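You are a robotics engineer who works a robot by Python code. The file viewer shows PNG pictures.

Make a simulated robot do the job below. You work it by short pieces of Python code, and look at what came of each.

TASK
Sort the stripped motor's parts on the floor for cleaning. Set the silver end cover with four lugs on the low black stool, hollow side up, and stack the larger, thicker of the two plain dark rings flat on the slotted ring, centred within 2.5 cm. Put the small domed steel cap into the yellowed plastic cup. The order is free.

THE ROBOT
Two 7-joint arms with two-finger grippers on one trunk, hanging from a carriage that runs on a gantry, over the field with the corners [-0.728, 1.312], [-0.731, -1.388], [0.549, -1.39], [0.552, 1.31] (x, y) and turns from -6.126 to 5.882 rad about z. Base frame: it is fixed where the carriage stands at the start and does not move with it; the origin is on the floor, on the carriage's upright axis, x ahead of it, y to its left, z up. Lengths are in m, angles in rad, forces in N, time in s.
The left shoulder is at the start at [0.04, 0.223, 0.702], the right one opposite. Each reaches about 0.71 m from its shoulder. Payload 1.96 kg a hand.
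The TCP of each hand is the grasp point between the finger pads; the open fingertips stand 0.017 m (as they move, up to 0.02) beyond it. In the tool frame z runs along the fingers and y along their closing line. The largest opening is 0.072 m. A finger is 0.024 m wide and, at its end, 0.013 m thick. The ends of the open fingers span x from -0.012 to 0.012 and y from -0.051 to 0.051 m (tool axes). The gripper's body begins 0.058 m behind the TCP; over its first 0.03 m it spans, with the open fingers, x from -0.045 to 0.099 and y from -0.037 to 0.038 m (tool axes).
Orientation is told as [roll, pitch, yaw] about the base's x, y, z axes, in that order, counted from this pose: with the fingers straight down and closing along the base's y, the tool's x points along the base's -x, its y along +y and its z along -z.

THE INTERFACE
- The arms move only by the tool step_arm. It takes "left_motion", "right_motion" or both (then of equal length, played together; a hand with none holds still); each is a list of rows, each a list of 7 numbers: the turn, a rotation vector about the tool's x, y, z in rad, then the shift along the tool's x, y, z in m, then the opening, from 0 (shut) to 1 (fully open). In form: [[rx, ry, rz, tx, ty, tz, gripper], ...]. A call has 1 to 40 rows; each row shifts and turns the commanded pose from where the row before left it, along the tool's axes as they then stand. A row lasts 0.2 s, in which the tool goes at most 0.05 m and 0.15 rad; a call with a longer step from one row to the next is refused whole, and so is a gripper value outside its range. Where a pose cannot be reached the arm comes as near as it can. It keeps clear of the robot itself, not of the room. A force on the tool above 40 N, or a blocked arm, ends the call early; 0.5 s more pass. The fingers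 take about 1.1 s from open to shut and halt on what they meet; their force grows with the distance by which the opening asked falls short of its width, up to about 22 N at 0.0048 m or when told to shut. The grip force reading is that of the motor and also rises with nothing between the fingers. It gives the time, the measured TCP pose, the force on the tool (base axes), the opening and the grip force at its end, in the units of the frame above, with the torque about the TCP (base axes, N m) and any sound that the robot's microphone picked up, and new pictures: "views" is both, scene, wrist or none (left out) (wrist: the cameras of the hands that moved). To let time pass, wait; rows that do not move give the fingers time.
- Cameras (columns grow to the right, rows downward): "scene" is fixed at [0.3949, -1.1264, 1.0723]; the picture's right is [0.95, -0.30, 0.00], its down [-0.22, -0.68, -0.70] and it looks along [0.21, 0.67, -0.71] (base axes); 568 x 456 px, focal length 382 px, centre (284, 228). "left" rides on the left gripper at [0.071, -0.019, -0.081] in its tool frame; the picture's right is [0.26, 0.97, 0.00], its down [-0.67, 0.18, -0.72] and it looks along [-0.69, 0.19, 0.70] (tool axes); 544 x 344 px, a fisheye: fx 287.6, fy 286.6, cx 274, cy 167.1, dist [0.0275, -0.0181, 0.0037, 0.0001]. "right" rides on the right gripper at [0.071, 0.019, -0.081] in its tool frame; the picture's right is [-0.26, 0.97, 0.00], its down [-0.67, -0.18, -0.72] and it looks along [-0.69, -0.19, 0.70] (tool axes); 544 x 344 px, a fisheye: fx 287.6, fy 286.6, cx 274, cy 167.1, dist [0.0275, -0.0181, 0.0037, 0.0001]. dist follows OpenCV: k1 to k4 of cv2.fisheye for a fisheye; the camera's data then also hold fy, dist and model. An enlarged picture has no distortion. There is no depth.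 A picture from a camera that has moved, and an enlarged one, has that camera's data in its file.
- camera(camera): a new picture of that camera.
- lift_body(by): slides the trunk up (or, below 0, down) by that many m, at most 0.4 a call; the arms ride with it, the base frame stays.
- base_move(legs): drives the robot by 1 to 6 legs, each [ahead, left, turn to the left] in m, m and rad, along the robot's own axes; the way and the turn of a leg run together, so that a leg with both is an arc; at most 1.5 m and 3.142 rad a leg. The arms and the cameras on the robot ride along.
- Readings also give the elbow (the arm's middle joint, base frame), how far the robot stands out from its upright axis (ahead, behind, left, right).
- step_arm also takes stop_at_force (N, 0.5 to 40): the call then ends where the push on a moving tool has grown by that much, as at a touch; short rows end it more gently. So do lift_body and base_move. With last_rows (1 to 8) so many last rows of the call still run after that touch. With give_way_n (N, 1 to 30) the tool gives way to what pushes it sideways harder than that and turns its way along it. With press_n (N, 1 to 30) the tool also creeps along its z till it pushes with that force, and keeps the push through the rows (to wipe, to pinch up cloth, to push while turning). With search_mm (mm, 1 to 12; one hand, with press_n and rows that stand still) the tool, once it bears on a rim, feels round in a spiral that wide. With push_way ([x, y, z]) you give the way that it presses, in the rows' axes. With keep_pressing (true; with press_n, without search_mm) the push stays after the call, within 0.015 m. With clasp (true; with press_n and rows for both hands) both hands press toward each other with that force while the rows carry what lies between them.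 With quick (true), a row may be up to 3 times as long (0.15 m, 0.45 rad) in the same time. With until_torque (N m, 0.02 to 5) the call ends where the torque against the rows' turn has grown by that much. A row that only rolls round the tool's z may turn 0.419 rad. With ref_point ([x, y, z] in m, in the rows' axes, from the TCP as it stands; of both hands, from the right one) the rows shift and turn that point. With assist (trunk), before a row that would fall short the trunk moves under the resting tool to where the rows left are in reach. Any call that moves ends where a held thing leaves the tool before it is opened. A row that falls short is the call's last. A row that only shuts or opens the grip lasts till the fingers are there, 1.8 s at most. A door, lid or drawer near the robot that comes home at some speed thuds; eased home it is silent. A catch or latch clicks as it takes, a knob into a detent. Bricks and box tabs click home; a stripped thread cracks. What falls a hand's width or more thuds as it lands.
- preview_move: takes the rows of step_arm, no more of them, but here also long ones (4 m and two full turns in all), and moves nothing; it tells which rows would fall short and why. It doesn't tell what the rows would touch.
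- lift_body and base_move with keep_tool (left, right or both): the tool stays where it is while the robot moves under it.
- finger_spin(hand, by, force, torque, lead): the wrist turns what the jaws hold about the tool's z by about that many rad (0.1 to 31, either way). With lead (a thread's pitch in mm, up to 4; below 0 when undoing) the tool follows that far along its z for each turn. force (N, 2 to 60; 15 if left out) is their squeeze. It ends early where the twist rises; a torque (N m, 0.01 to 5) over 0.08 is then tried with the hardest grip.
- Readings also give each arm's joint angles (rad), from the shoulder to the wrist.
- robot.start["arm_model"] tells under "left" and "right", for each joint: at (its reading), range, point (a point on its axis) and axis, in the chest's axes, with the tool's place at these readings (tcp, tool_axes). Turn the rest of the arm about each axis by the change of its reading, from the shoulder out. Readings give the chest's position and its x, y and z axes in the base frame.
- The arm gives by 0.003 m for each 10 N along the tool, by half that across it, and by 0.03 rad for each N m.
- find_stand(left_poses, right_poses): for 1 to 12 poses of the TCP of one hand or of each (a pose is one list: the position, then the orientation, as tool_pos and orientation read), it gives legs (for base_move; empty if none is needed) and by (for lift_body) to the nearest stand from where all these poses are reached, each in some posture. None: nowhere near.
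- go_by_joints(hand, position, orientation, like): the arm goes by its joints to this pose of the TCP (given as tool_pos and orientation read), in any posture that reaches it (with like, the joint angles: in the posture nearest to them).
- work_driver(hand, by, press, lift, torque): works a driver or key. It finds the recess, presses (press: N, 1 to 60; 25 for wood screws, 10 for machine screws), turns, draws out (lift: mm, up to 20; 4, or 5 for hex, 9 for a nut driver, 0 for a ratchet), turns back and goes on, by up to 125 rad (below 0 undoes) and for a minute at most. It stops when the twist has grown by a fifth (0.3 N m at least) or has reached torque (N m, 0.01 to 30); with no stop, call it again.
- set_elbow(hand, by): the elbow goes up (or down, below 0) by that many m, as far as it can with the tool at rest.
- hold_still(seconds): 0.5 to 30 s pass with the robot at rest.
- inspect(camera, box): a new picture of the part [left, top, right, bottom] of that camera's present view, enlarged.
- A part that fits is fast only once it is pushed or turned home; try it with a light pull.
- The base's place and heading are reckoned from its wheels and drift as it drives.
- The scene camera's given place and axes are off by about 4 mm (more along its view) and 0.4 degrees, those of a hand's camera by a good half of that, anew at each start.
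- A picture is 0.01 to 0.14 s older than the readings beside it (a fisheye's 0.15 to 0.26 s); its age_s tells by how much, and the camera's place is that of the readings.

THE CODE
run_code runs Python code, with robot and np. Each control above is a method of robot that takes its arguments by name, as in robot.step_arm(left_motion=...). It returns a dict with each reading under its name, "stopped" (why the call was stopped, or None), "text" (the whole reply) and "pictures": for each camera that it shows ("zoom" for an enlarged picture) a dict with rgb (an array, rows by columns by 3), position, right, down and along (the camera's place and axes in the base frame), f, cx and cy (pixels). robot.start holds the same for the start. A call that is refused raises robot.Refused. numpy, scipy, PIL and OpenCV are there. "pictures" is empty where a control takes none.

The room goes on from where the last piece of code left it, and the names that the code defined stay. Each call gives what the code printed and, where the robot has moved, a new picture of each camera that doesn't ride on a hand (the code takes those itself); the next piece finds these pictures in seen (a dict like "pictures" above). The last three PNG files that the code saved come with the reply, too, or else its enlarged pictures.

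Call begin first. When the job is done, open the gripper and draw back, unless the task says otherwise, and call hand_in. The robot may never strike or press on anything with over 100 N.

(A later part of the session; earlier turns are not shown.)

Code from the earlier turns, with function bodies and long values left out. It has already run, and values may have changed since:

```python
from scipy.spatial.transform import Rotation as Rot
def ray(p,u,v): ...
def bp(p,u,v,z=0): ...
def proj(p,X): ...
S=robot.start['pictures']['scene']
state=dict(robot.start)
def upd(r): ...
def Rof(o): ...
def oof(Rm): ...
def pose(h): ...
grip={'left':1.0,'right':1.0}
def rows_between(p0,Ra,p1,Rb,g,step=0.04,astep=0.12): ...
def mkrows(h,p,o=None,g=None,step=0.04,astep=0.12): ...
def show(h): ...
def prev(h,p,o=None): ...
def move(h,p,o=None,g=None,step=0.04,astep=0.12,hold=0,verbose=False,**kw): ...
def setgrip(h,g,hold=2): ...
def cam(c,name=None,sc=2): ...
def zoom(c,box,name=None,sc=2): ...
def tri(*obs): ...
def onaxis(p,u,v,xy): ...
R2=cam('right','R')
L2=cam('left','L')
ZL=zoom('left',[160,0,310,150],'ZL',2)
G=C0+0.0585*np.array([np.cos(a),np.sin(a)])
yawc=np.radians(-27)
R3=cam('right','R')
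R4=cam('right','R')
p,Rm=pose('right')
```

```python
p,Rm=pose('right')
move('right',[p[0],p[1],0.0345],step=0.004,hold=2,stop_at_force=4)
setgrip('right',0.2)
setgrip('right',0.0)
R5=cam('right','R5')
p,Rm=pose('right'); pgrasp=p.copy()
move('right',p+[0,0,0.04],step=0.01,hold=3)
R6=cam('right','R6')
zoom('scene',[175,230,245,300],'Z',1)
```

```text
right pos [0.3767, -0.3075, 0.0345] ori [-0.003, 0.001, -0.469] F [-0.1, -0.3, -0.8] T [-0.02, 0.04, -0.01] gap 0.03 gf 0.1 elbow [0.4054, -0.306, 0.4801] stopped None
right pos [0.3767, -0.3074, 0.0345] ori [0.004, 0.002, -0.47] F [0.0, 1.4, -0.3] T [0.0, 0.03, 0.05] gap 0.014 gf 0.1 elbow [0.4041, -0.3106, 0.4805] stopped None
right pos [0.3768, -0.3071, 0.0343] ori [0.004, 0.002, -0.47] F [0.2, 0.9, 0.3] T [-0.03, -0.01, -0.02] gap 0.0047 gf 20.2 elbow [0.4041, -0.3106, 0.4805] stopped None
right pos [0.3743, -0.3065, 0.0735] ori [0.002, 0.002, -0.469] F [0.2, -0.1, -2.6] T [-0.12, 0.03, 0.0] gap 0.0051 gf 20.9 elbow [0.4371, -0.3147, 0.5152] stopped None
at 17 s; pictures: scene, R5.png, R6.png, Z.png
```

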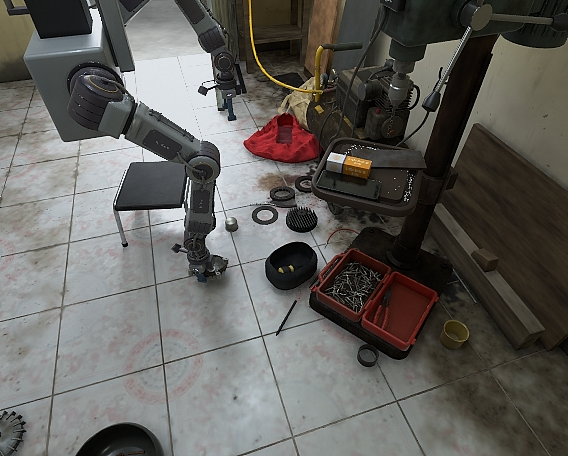

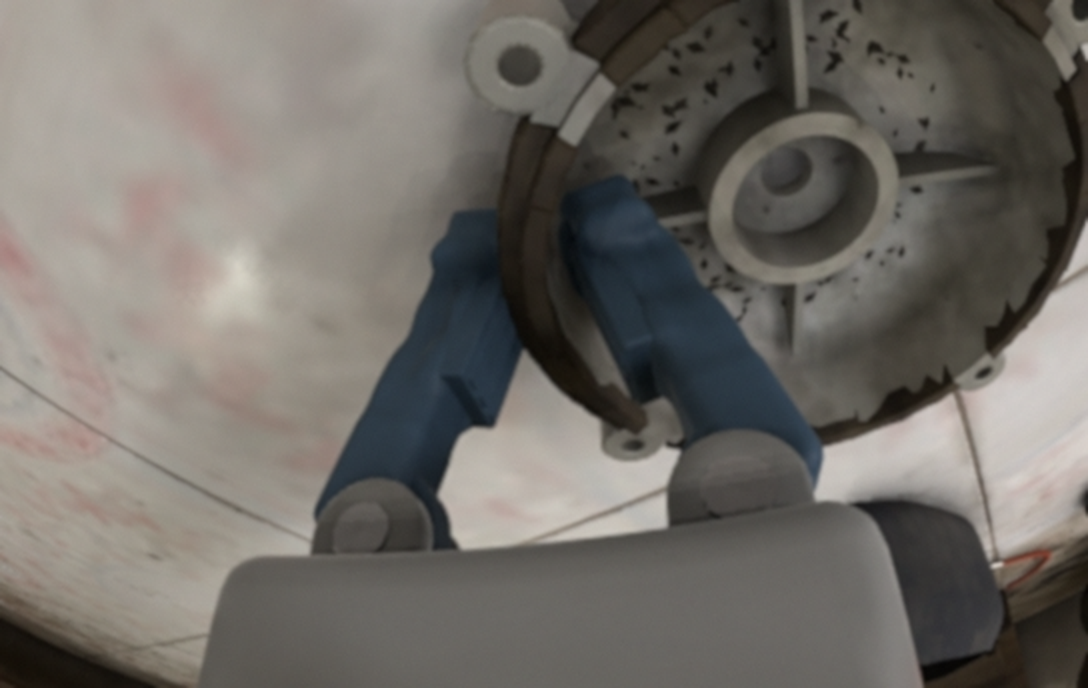

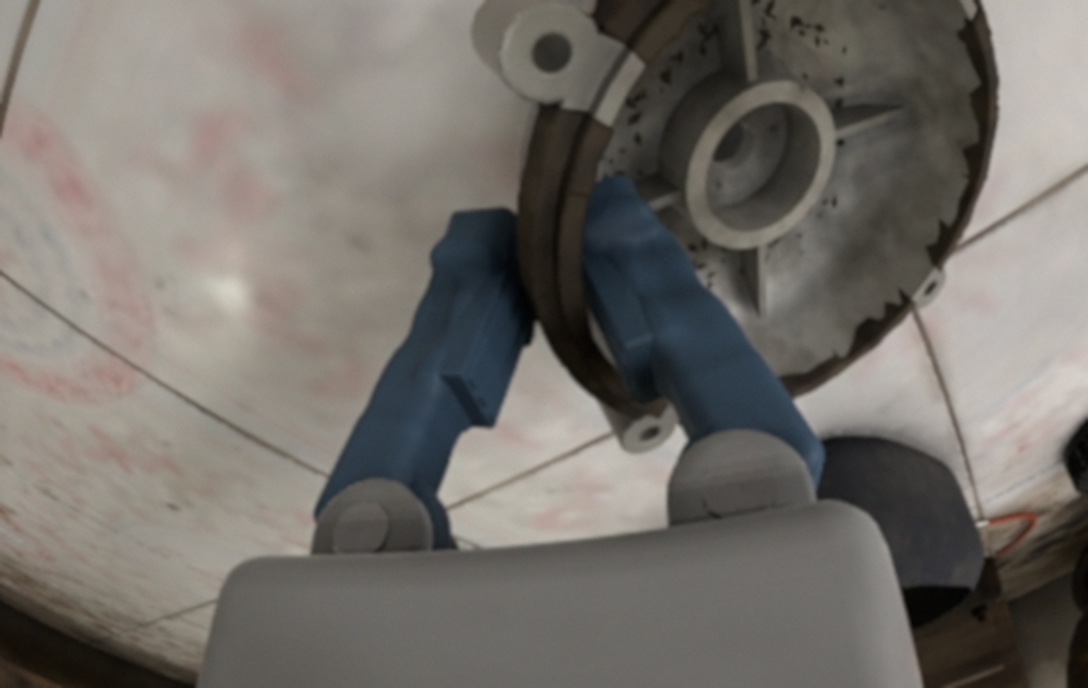

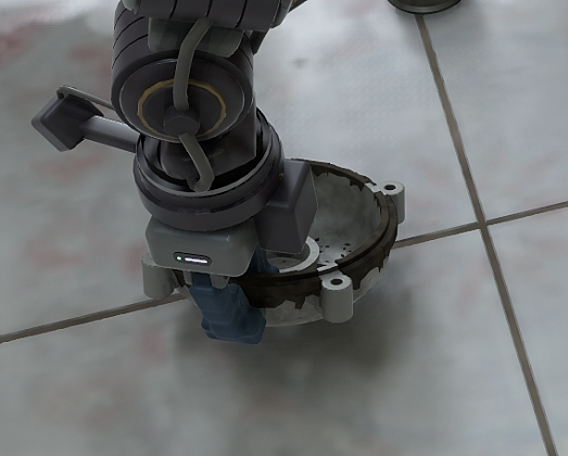

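```python
r=upd(robot.hold_still(seconds=2));show('right')
R7=cam('right','R7')
# pose of cover by PnP
def pnp(p,obj,px):
    from scipy.optimize import least_squares
    obj=np.array(obj,float);px=np.array(px,float)
    def f(x): return (proj(p,Rot.from_rotvec(x[:3]).apply(obj)+x[3:])-px).ravel()
    return f
```

```text
right pos [0.3746, -0.3065, 0.0734] ori [0.002, 0.002, -0.469] F [-0.3, -0.4, -2.7] T [-0.14, 0.0, -0.05] gap 0.0051 gf 20.6 elbow [0.4371, -0.3147, 0.5152] stopped None
at 19 s; pictures: scene, R7.png
```

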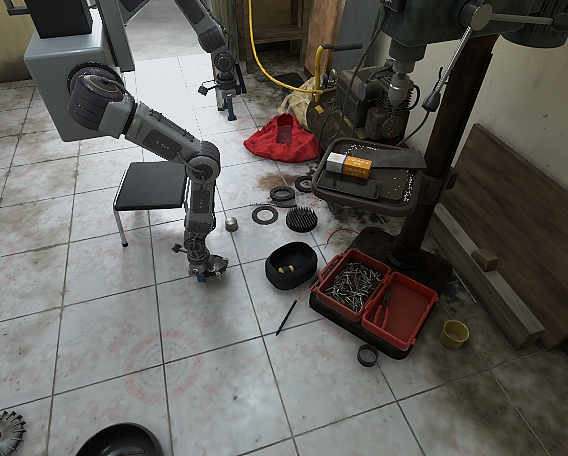

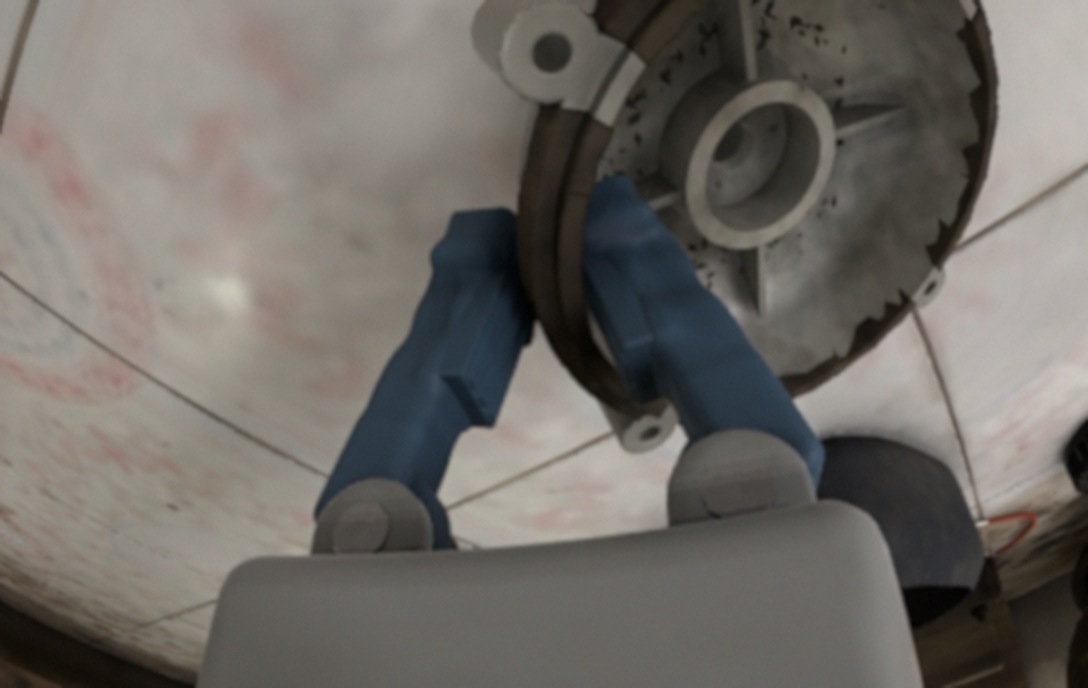

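```python
from scipy.optimize import least_squares
def lug(deg,r=0.0675,z=0.034): return [r*np.cos(np.radians(deg)),r*np.sin(np.radians(deg)),z]
obj=[lug(198),lug(288),lug(18),[0,0,0.018]]
p,Rm=pose('right')
for P,px in [(R5,[(518,65),(633,444),(983,372),(803,198)]),(R7,[(551,52),(650,432),(930,288),(761,164)])]:
    s=least_squares(pnp(P,obj,np.array(px)/2),[0,0,0,0.402,-0.256,0.01])
    print(np.degrees(s.x[:3]),s.x[3:],s.fun)
Rc=Rot.from_rotvec(s.x[:3]).as_matrix();tc=s.x[3:]
print('normal in tool',Rm.T@Rc[:,2],'origin in tool',Rm.T@(tc-p))
n_tool=Rm.T@Rc[:,2]; o_tool=Rm.T@(tc-p)
```

```text
[-1.0346 -4.6669  1.3473] [ 0.4044 -0.2595 -0.0017] [-0.9738 -1.8069  1.2386 -1.406   0.0328 -1.8194 -0.1112  4.9962]
[-18.3121   6.7098   0.4331] [ 0.3982 -0.2681  0.0233] [-1.5732 -1.2373  0.7235 -1.1301 -2.1271 -1.7675  3.0901  4.1413]
normal in tool [ 0.0424  0.3333 -0.9419] origin in tool [-0.0038  0.0448  0.0502]
at 19 s; pictures: none, as the robot has not moved
```

```python
p,Rm=pose('right')
move('right',p+[0,0,0.10],step=0.02,hold=1)
r=upd(robot.lift_body(by=0.15));show('right')
R8=cam('right','R')
ZS=zoom('scene',[100,145,220,255],'ZS',2)
```

```text
right pos [0.3736, -0.3085, 0.1765] ori [0.002, 0.002, -0.469] F [-0.6, -0.2, -3.2] T [-0.11, 0.05, 0.06] gap 0.0051 gf 20.9 elbow [0.4838, -0.3273, 0.5985] stopped None
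right pos [0.3751, -0.3088, 0.3257] ori [0.002, 0.002, -0.469] F [0.9, -0.4, -1.5] T [-0.13, 0.05, -0.02] gap 0.0051 gf 20.4 elbow [0.4861, -0.326, 0.7466] stopped None
at 23 s; pictures: scene, R.png, ZS.png
```

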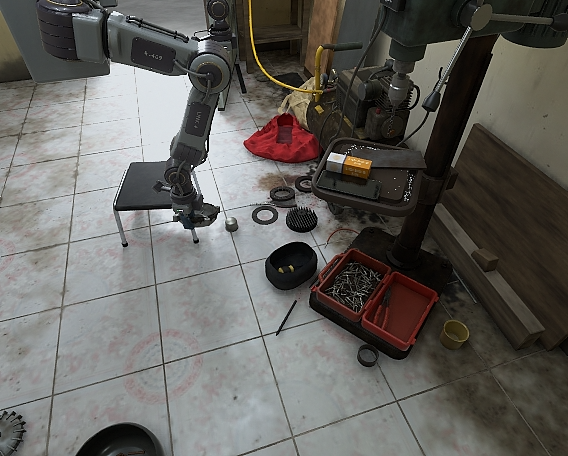

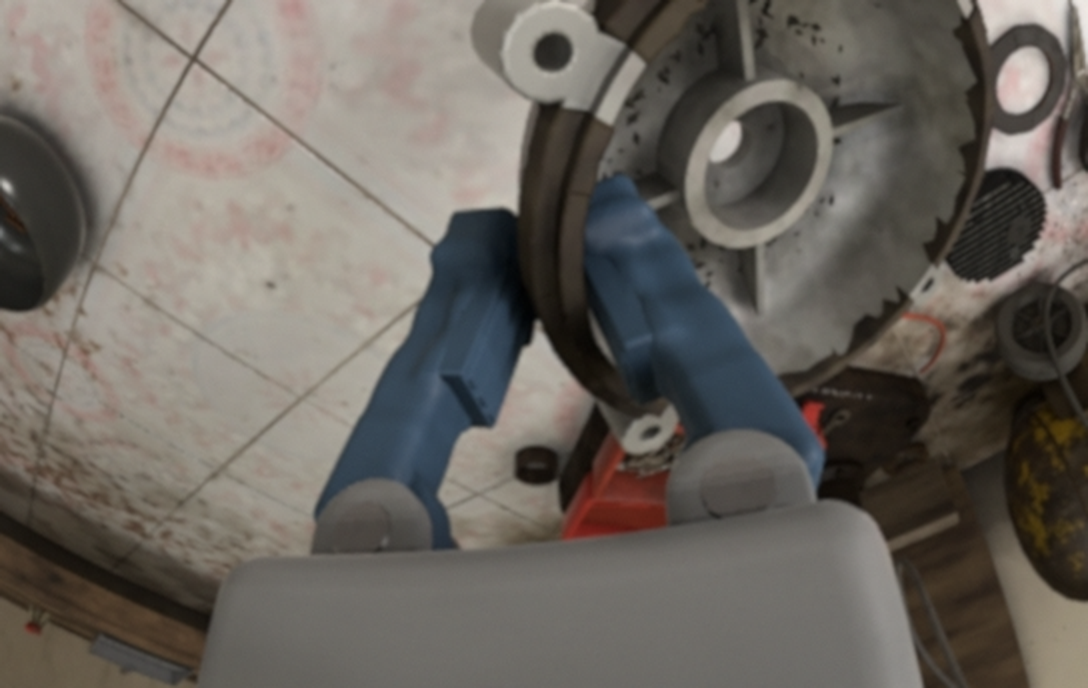

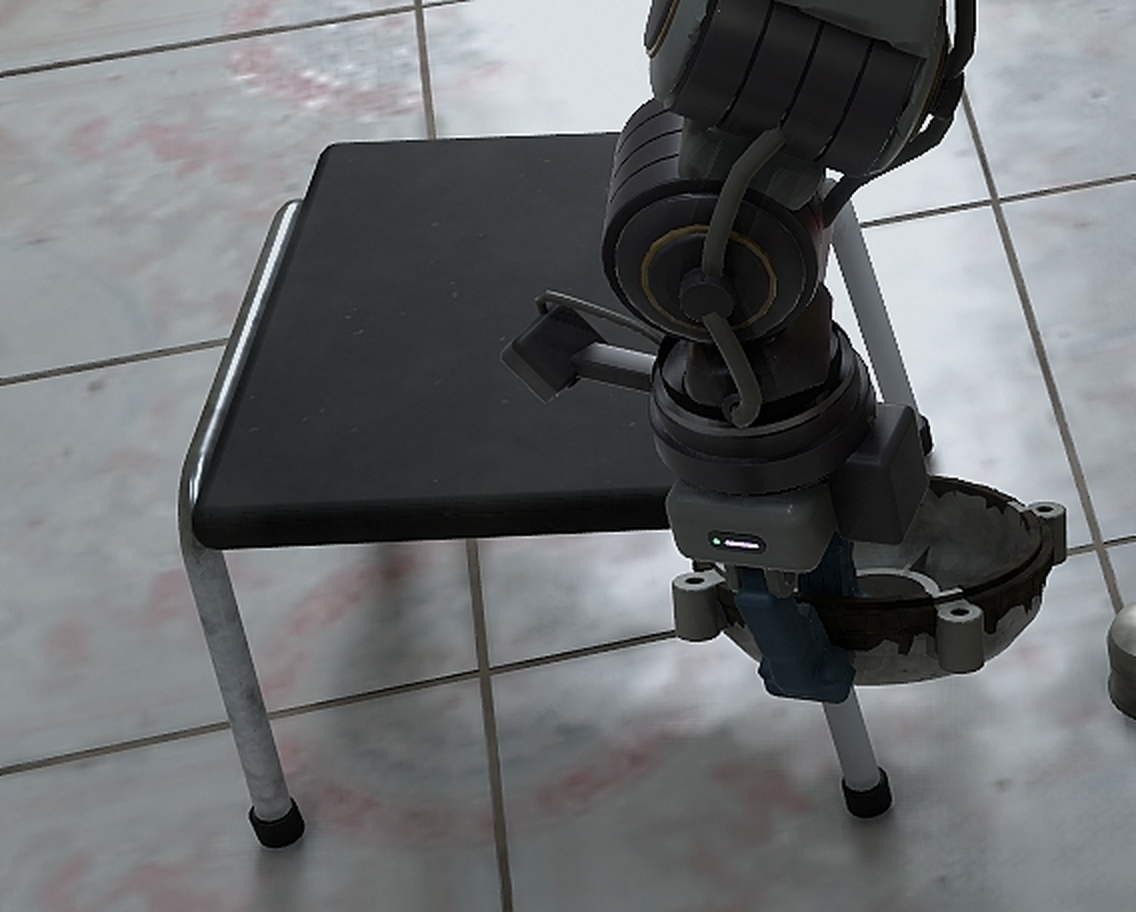

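```python
r=upd(robot.base_move(legs=[[-0.12,0.34,0]]));show('right');print(state['robot x, y, heading'])
p,Rm=pose('right')
ang=np.radians(19)
Rn=Rm@Rot.from_rotvec([-ang,0,0]).as_matrix()
print('normal after',Rn@n_tool, oof(Rn))
if (Rn@n_tool)[2]>0.99:
    tgt=np.array([0.277,0.074,0.25])-Rn@o_tool
    print(tgt)
    move('right',tgt,Rn,step=0.015,astep=0.04,hold=2)
R9=cam('right','R')
ZS=zoom('scene',[100,125,220,235],'ZS',2)
```

```text
right pos [0.2546, 0.0315, 0.3252] ori [0.002, 0.002, -0.469] F [-0.1, 0.1, -2.2] T [-0.14, 0.08, -0.01] gap 0.0051 gf 20.2 elbow [0.3671, 0.0135, 0.7519] stopped None
[0.0813, 0.2792, 0.001]
normal after [-0.0331  0.024   0.9992] [ 0.3336  0.002  -0.469 ]
[0.2471 0.0232 0.2828]
right pos [0.2473, 0.0241, 0.2835] ori [0.335, -0.002, -0.467] F [-1.0, -0.5, -1.5] T [-0.12, 0.06, -0.02] gap 0.0051 gf 20.9 elbow [0.321, -0.0366, 0.6915] stopped None
at 28 s; pictures: scene, R.png, ZS.png
```

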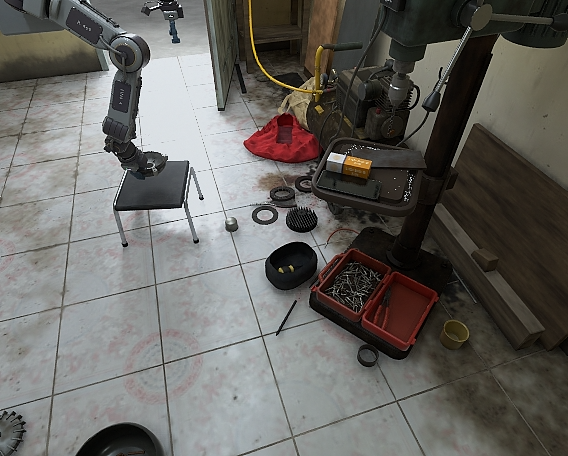

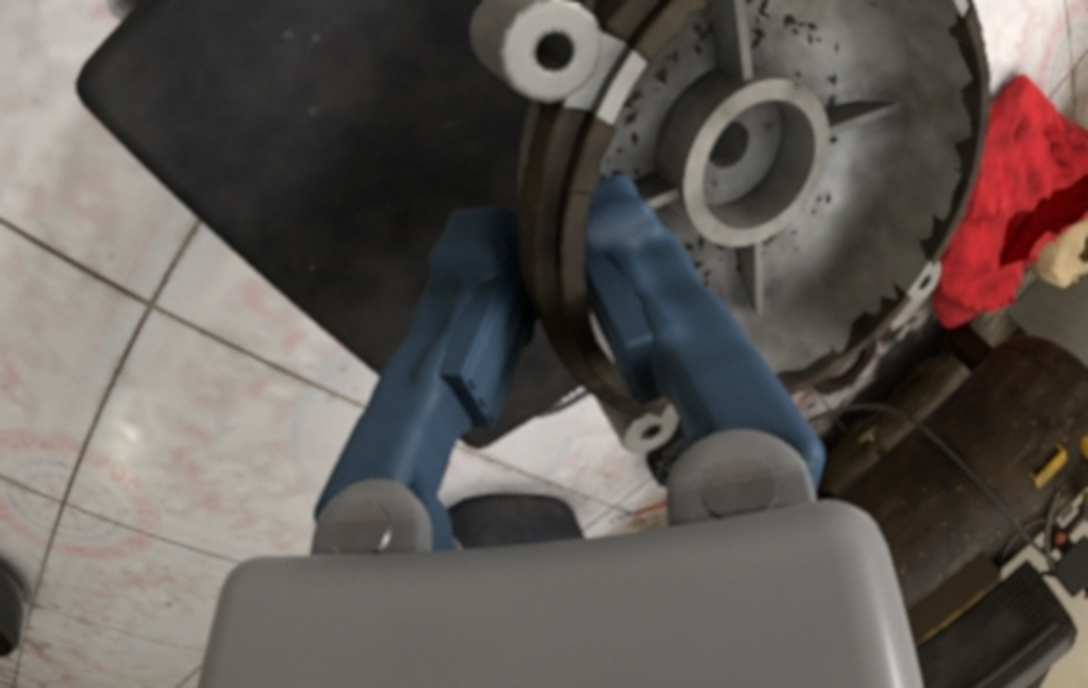

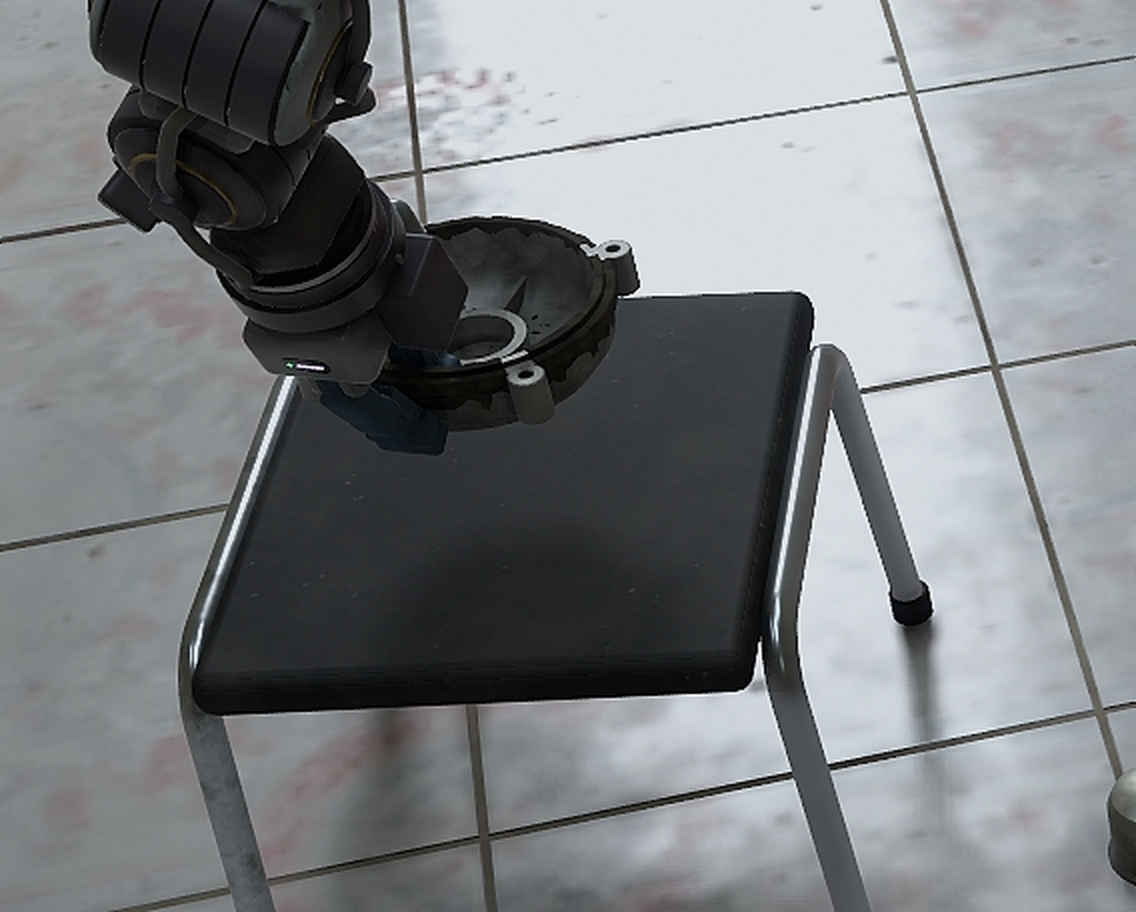

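```python
print(tri((ZS,197/2,680/2),(R9,80/2,88/2)),tri((ZS,748/2,660/2),(R9,470/2,443/2)))
p,Rm=pose('right')
move('right',p+[0,0,-0.035],step=0.008,hold=2,stop_at_force=5)
p,Rm=pose('right')
r=move('right',p+[0,0,-0.045],step=0.002,hold=2,stop_at_force=3)
r=upd(robot.hold_still(seconds=0.6));show('right')
R9=cam('right','R')
ZS=zoom('scene',[100,125,220,235],'ZS',2)
```

```text
(array([ 0.1383, -0.029 ,  0.1955]), [0.001, 0.001]) (array([ 0.3538, -0.0842,  0.1914]), [0.0039, 0.0039])
right pos [0.2464, 0.023, 0.2467] ori [0.333, -0.002, -0.467] F [-0.5, -0.1, -2.5] T [-0.1, 0.03, -0.01] gap 0.0051 gf 20.4 elbow [0.3014, -0.0295, 0.6645] stopped None
t: 32.9
left_tool_pos: [0.4618, 0.4343, 0.573]
left_orientation: [-0.002, -0.001, 0.001]
left_contact_force: [0.0, -0.4, 0.2]
left_torque: [0.0, 0.0, 0.01]
left_finger_gap: 0.0718
left_finger_force: 0.0
left_joint angles: [2.286, -0.016, 0.278, 1.887, 0.215, -0.408, 0.11]
left_elbow: [0.334, 0.4913, 0.9831]
right_tool_pos: [0.2465, 0.0232, 0.232]
right_orientation: [0.335, -0.002, -0.467]
right_contact_force: [0.3, -0.3, -1.9]
right_torque: [-0.11, 0.08, 0.0]
right_finger_gap: 0.0051
right_finger_force: 20.7
right_joint angles: [0.871, 0.333, -0.01, 1.265, -0.593, 0.38, 0.0]
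right_elbow: [0.2932, -0.0281, 0.6524]
right joints allow a turn about the tool's z of: [4.538, -2.967]
trunk travel left (down, up): [-0.155, 0.685]
robot x, y, heading: [0.0812, 0.2794, 0.001]
stands out: [0.426, 0.094, 0.275, 0.393]
chest position: [0.0805, 0.2819, 0.8315]
chest axes: [[1.0, 0.0015, 0.0], [-0.0015, 1.0, 0.0001], [0.0, -0.0001, 1.0]]
stopped in row 11 (right hand): the force on the tool changed by as much as was asked; the commanded pose now lies on the row's line, as far along as the tool got
right pos [0.2465, 0.0232, 0.232] ori [0.335, -0.002, -0.467] F [0.3, -0.3, -1.9] T [-0.11, 0.08, 0.0] gap 0.0051 gf 20.7 elbow [0.2932, -0.0281, 0.6524] stopped stopped in row 11 (right hand): the force on the tool changed by as much as was asked; the commanded pose now lies on the row's line, as far along as the tool got
right pos [0.2465, 0.023, 0.2321] ori [0.335, -0.002, -0.467] F [0.2, 0.3, -2.6] T [-0.11, 0.05, 0.02] gap 0.0051 gf 20.6 elbow [0.2932, -0.0281, 0.6524] stopped None
at 34 s; pictures: scene, R.png, ZS.png
```

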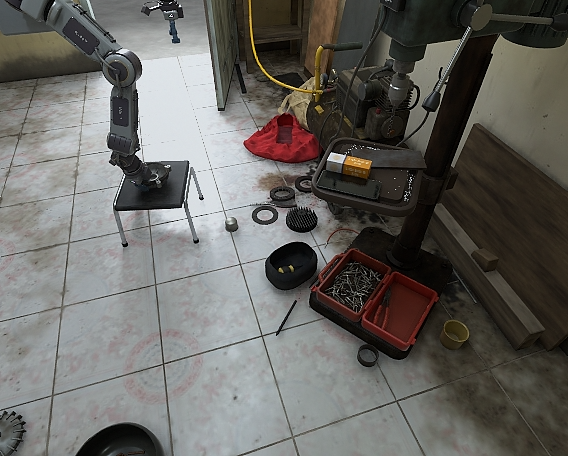

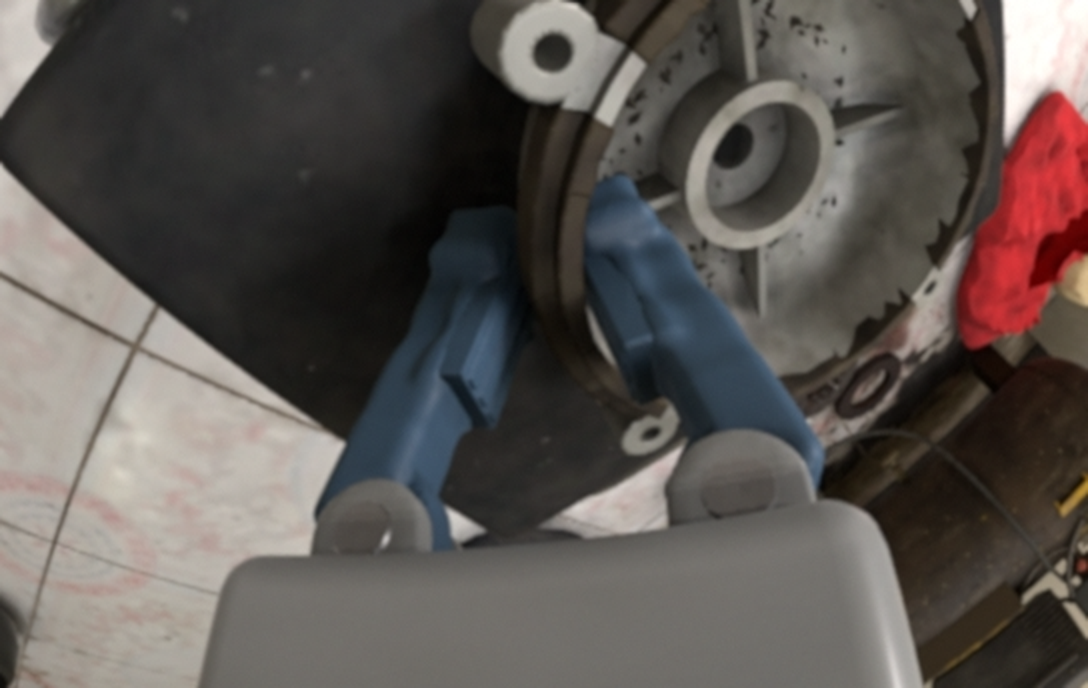

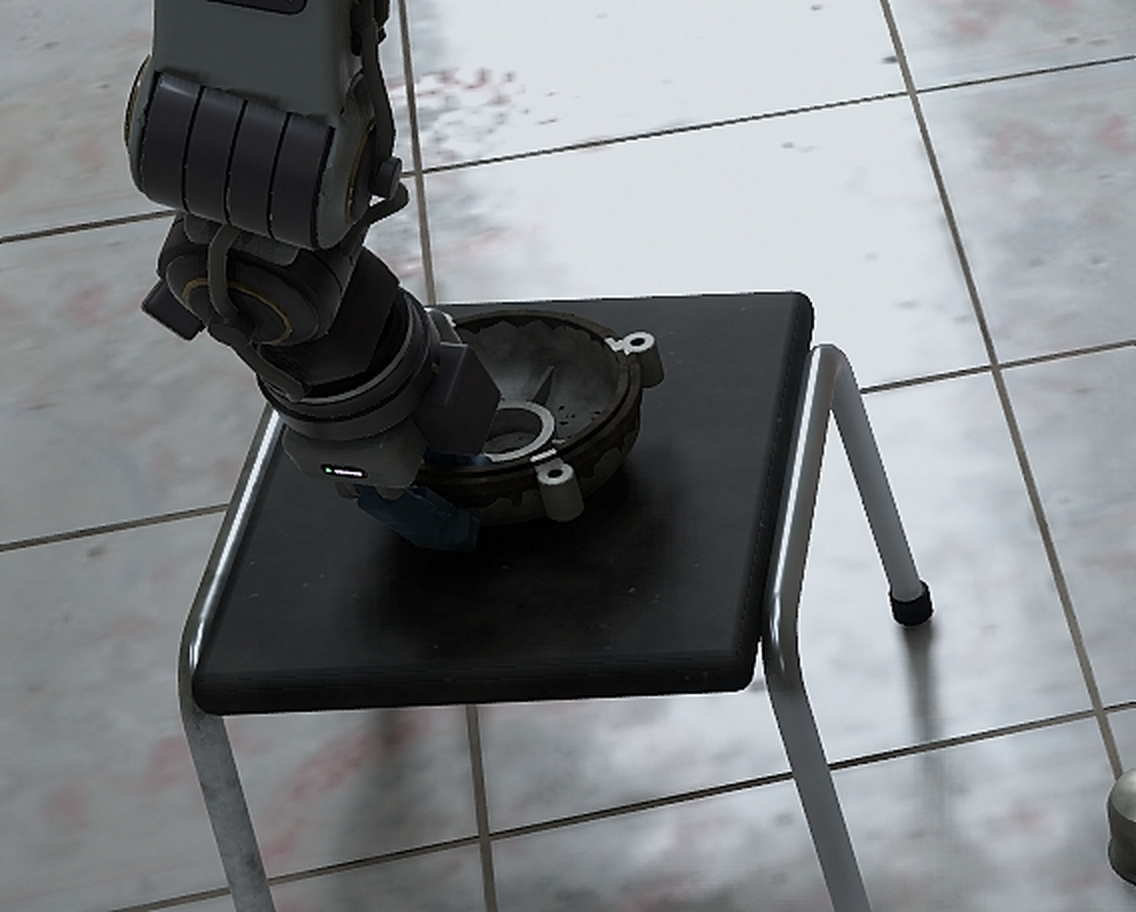

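```python
def nudge(h,d,hold=4,**kw):
    p,Rm=pose(h)
    r=upd(robot.step_arm(**{h+'_motion':[[0,0,0,*map(float,Rm.T@np.array(d)),grip[h]]]+[[0,0,0,0,0,0,grip[h]]]*hold},**kw));show(h);return r
for i in range(6):
    nudge('right',[0,0,-0.0012])
    if state['right_contact_force'][2]>-0.3: break
R9=cam('right','R')
```

```text
right pos [0.2463, 0.0229, 0.2315] ori [0.336, -0.002, -0.465] F [-0.5, -0.3, 2.1] T [-0.03, 0.0, 0.04] gap 0.0049 gf 21.3 elbow [0.2925, -0.0265, 0.6504] stopped None
at 35 s; pictures: scene, R.png
```

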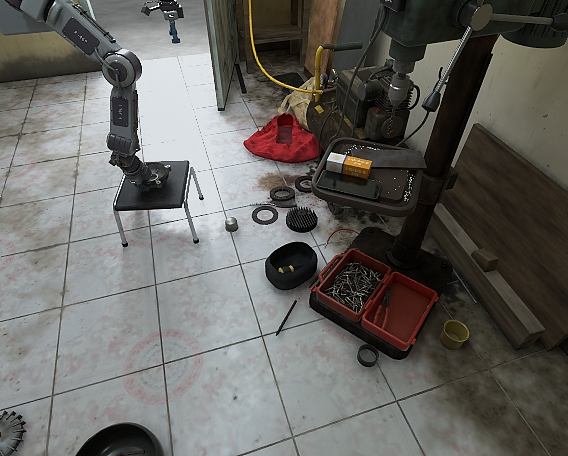

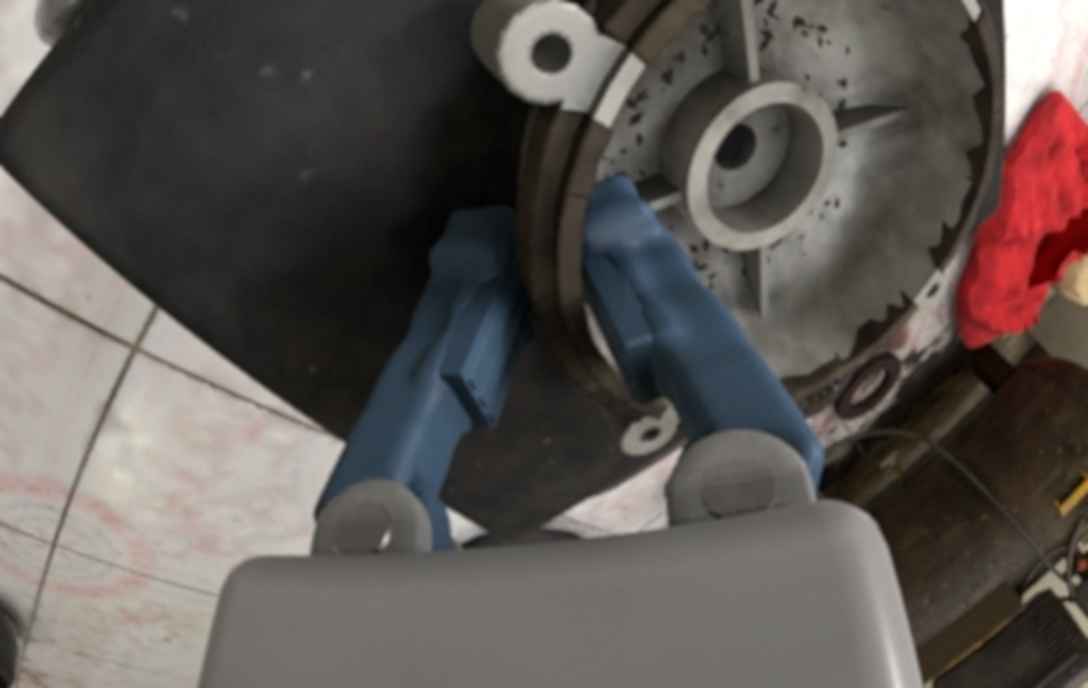

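```python
setgrip('right',0.2)
setgrip('right',0.4)
p,Rm=pose('right')
move('right',p-0.045*Rm[:,2],step=0.01,hold=1,stop_at_force=5)
p,Rm=pose('right')
move('right',[0.26,0.03,0.37],[0,0.3,0],g=1.0,step=0.03,hold=2)
R9=cam('right','R')
ZS=zoom('scene',[100,125,220,235],'ZS',2)
```

```text
right pos [0.2462, 0.0229, 0.2317] ori [0.331, -0.002, -0.466] F [0.0, -0.4, -0.6] T [0.0, 0.01, 0.02] gap 0.0141 gf 0.0 elbow [0.2906, -0.0273, 0.6503] stopped None
right pos [0.2461, 0.0229, 0.2317] ori [0.331, -0.002, -0.466] F [-0.2, 0.9, -0.3] T [-0.01, 0.02, 0.03] gap 0.0288 gf 0.0 elbow [0.2906, -0.0273, 0.6503] stopped None
right pos [0.2413, 0.0105, 0.2746] ori [0.331, -0.002, -0.466] F [1.0, 0.5, 0.1] T [-0.02, 0.0, 0.01] gap 0.0288 gf 0.0 elbow [0.3119, -0.0433, 0.6836] stopped None
right pos [0.2599, 0.0298, 0.368] ori [0.009, 0.303, -0.002] F [0.3, -0.2, -0.2] T [0.0, 0.01, 0.01] gap 0.0713 gf 0.1 elbow [0.3807, 0.066, 0.7942] stopped None
at 42 s; pictures: scene, R.png, ZS.png
```

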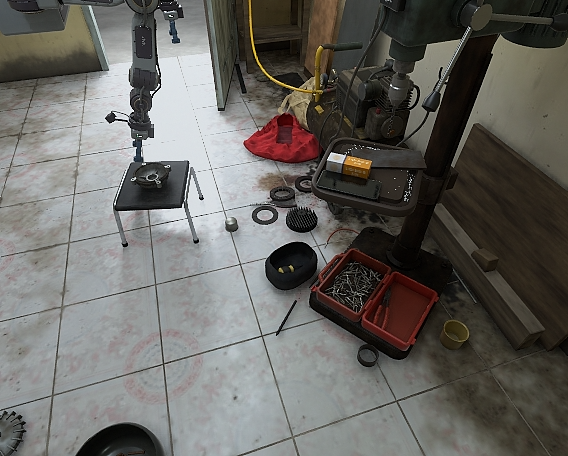

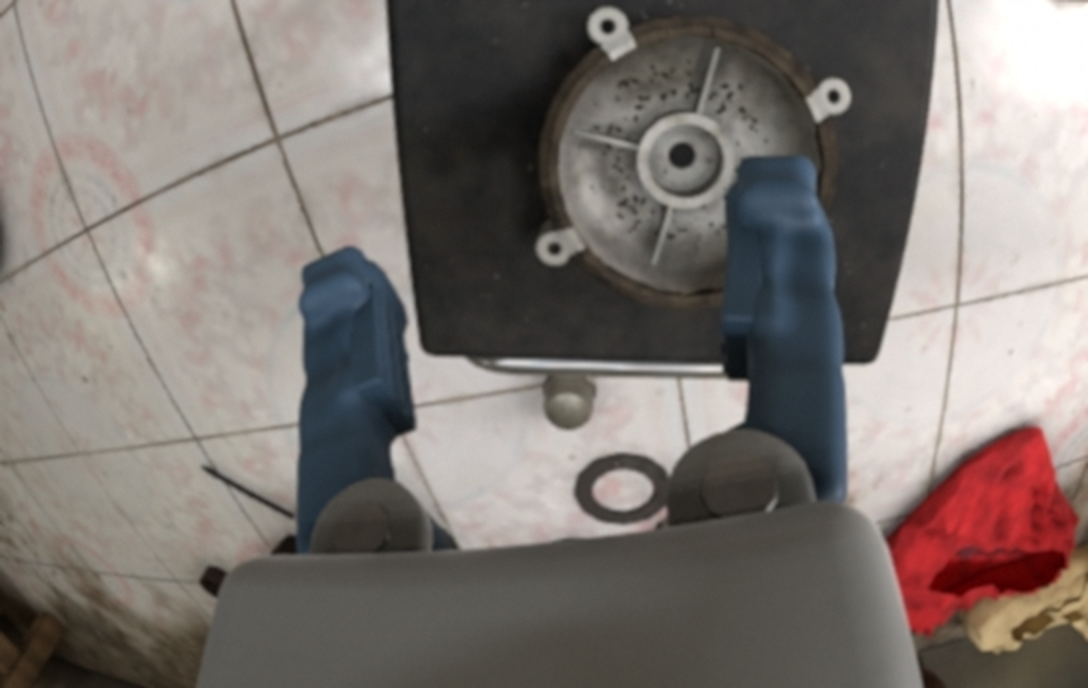

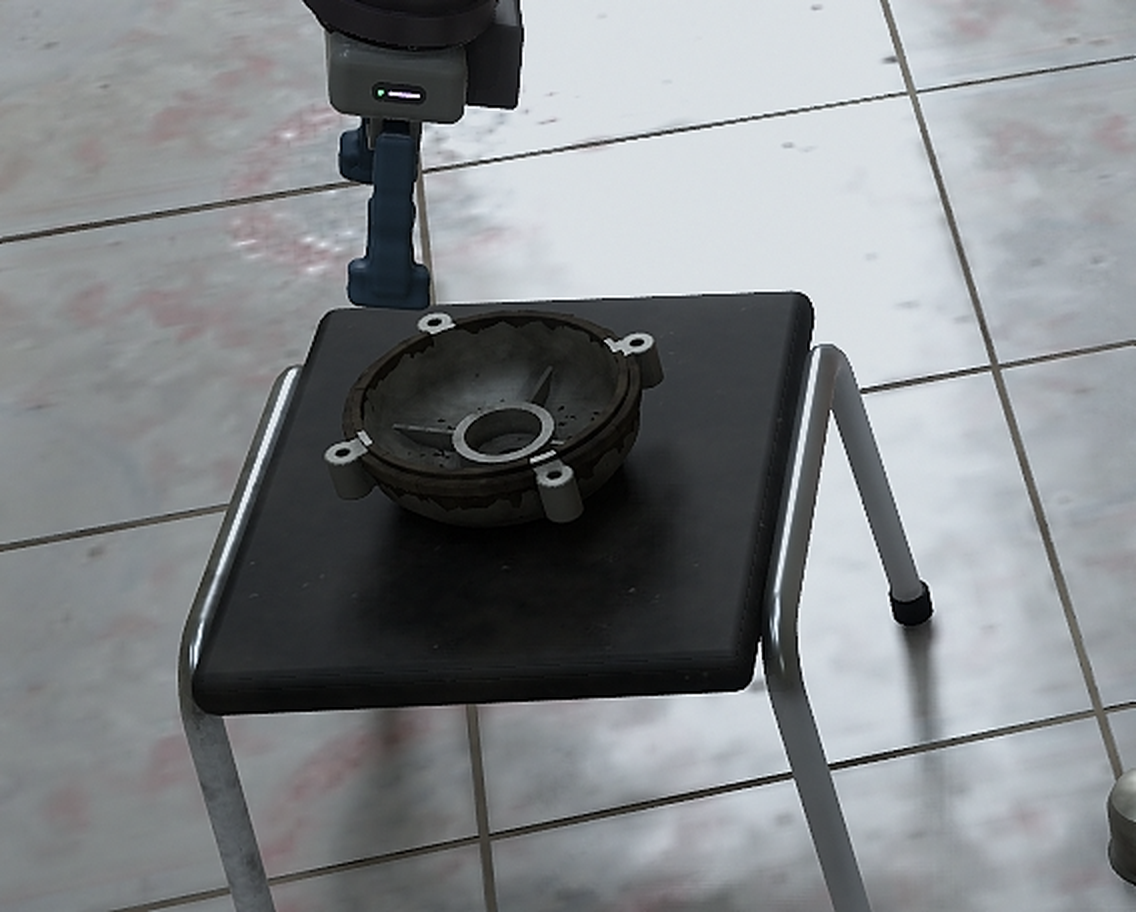

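```python
def ringfit(p,pts,z,sc=2):
    X=np.array([bp(p,u/sc,v/sc,z)[:2] for u,v in pts])
    A=np.c_[2*X,np.ones(len(X))];s=np.linalg.lstsq(A,(X**2).sum(1),rcond=None)[0]
    r=np.sqrt(s[2]+s[0]**2+s[1]**2);return s[:2],round(2*r,4),np.round(np.linalg.norm(X-s[:2],axis=1)-r,4)
print('thin out',ringfit(ZL,[(105,65),(122,180),(195,295),(290,357),(390,368),(475,330),(530,235),(534,125)],0.005))
print('thin in',ringfit(ZL,[(196,110),(230,220),(340,286),(440,245),(455,160),(400,45)],0.005))
print('thick out',ringfit(ZL,[(508,960),(540,1025),(620,1068),(700,1070),(770,1042),(806,985),(795,905),(740,850),(660,832),(570,850)],0.014))
print('thick in',ringfit(ZL,[(568,945),(660,885),(749,955),(660,1030)],0.014))
print('slot out',ringfit(ZL,[(426,615),(455,705),(570,775),(690,760),(775,670),(780,575),(720,480),(600,452),(490,495)],0.025))
print('door',bp(S,222,110),'redbag',bp(S,245,145),bp(S,300,162),'wheel',bp(S,335,213))
print('tray',[bp(S,u,v,0.41) for u,v in [(312,183),(335,139),(420,150),(412,208)]])
L3=cam('left','L')
```

```text
thin out (array([ 0.6704, -0.0156]), np.float64(0.1093), array([-0.0003,  0.    ,  0.0004,  0.0002, -0.0003, -0.0001, -0.0003,
        0.0004]))
thin in (array([ 0.6706, -0.0148]), np.float64(0.0658), array([ 0.    ,  0.0003, -0.0006,  0.0007, -0.0003, -0.0001]))
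thick out (array([0.8988, 0.1185]), np.float64(0.11), array([-0.0005,  0.0008,  0.0003, -0.0005,  0.0002, -0.0008,  0.    ,
        0.0014, -0.0004, -0.0006]))
thick in (array([0.899 , 0.1185]), np.float64(0.0658), array([-0.0001,  0.0001, -0.0001,  0.0001]))
slot out (array([0.7703, 0.0777]), np.float64(0.1068), array([ 0.0005,  0.0028,  0.0005, -0.0026, -0.0013,  0.0013,  0.0035,
       -0.0013, -0.0038]))
door [0.6658 0.8904 0.    ] redbag [0.7069 0.5036 0.    ] [0.9224 0.2831 0.    ] wheel [ 0.9419 -0.0958  0.    ]
tray [array([ 0.7197, -0.3587,  0.41  ]), array([ 0.8672, -0.1727,  0.41  ]), array([ 1.0905, -0.308 ,  0.41  ]), array([ 0.9287, -0.5324,  0.41  ])]
at 42 s; pictures: L.png
```

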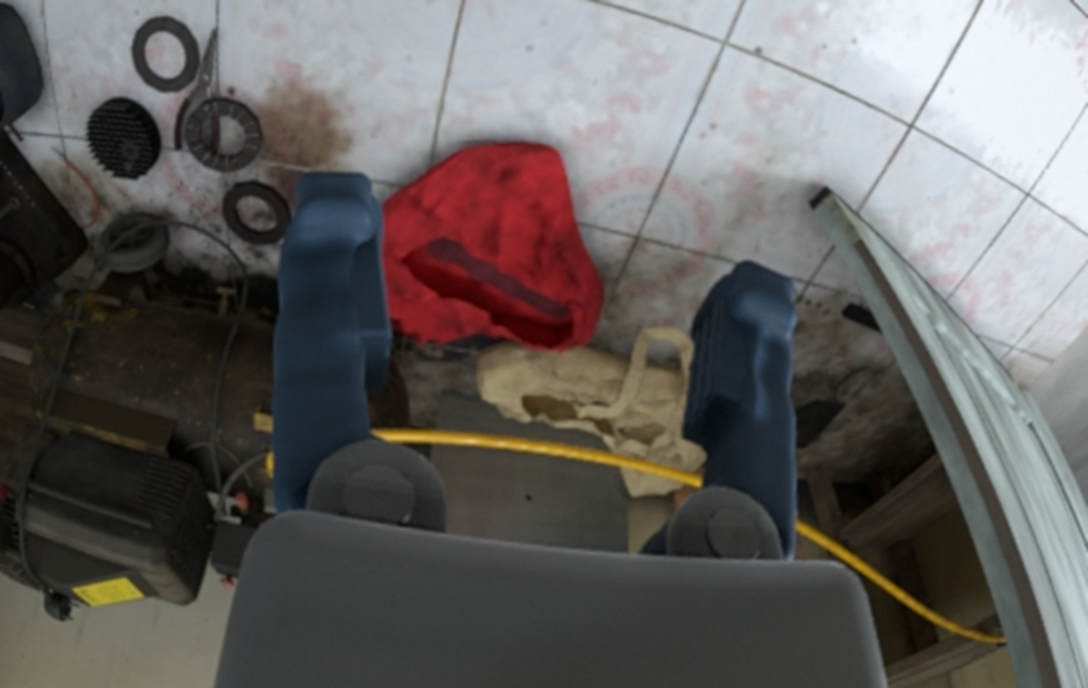

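```python
def curve_match(pa,ptsa,pb,polyb,sa=1,sb=2):
    polyb=np.array(polyb,float)/sb
    dense=np.concatenate([np.linspace(polyb[i],polyb[i+1],20) for i in range(len(polyb)-1)])
    for u,v in ptsa:
        best=min((tri((pa,u/sa,v/sa),(pb,*q)) for q in dense),key=lambda t:t[1][0])
        print((u,v),best)
curve_match(S,[(249,2),(251,35),(257,62),(272,80),(295,89),(320,92)],L3,[(275,445),(380,435),(550,447),(700,482),(800,525),(880,585),(950,630),(1000,640)])
print('cable')
curve_match(L2,[(390,265),(440,290),(480,335),(497,400),(500,500)],L3,[(90,290),(110,240),(150,222),(200,230),(235,255),(246,290),(230,350),(216,420),(218,490)],sa=2)
print('fitting',tri((L2,437/2,355/2),(L3,225/2,292/2)),'label',tri((L2,585/2,540/2),(L3,262/2,420/2)))
Zc=zoom('scene',[290,30,430,150],'Zc',2)
Zd=zoom('scene',[370,0,568,130],'Zd',2)
```

```text
(249, 2) (array([0.887 , 1.0123, 0.4984]), [0.0005, 0.0005])
(251, 35) (array([0.8392, 0.8035, 0.4103]), [0.0009, 0.0009])
(257, 62) (array([0.8036, 0.5595, 0.3793]), [0.0002, 0.0002])
(272, 80) (array([0.8229, 0.3803, 0.3753]), [0.0047, 0.0047])
(295, 89) (array([0.9116, 0.3466, 0.334 ]), [0.0, 0.0])
(320, 92) (array([1.1677, 0.6726, 0.1344]), [0.0006, 0.0006])
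cable
(390, 265) (array([0.9519, 0.0069, 0.0021]), [0.0033, 0.0033])
(440, 290) (array([0.78  , 0.072 , 0.2112]), [0.0001, 0.0001])
(480, 335) (array([0.7266, 0.0978, 0.2984]), [0.0002, 0.0002])
(497, 400) (array([0.7228, 0.1088, 0.341 ]), [0.0002, 0.0002])
(500, 500) (array([0.9829, 0.1586, 0.2557]), [0.0004, 0.0004])
fitting (array([1.0149, 0.0802, 0.0649]), [0.0002, 0.0002]) label (array([0.9607, 0.2312, 0.3006]), [0.0036, 0.0036])
at 42 s; pictures: Zc.png, Zd.png
```

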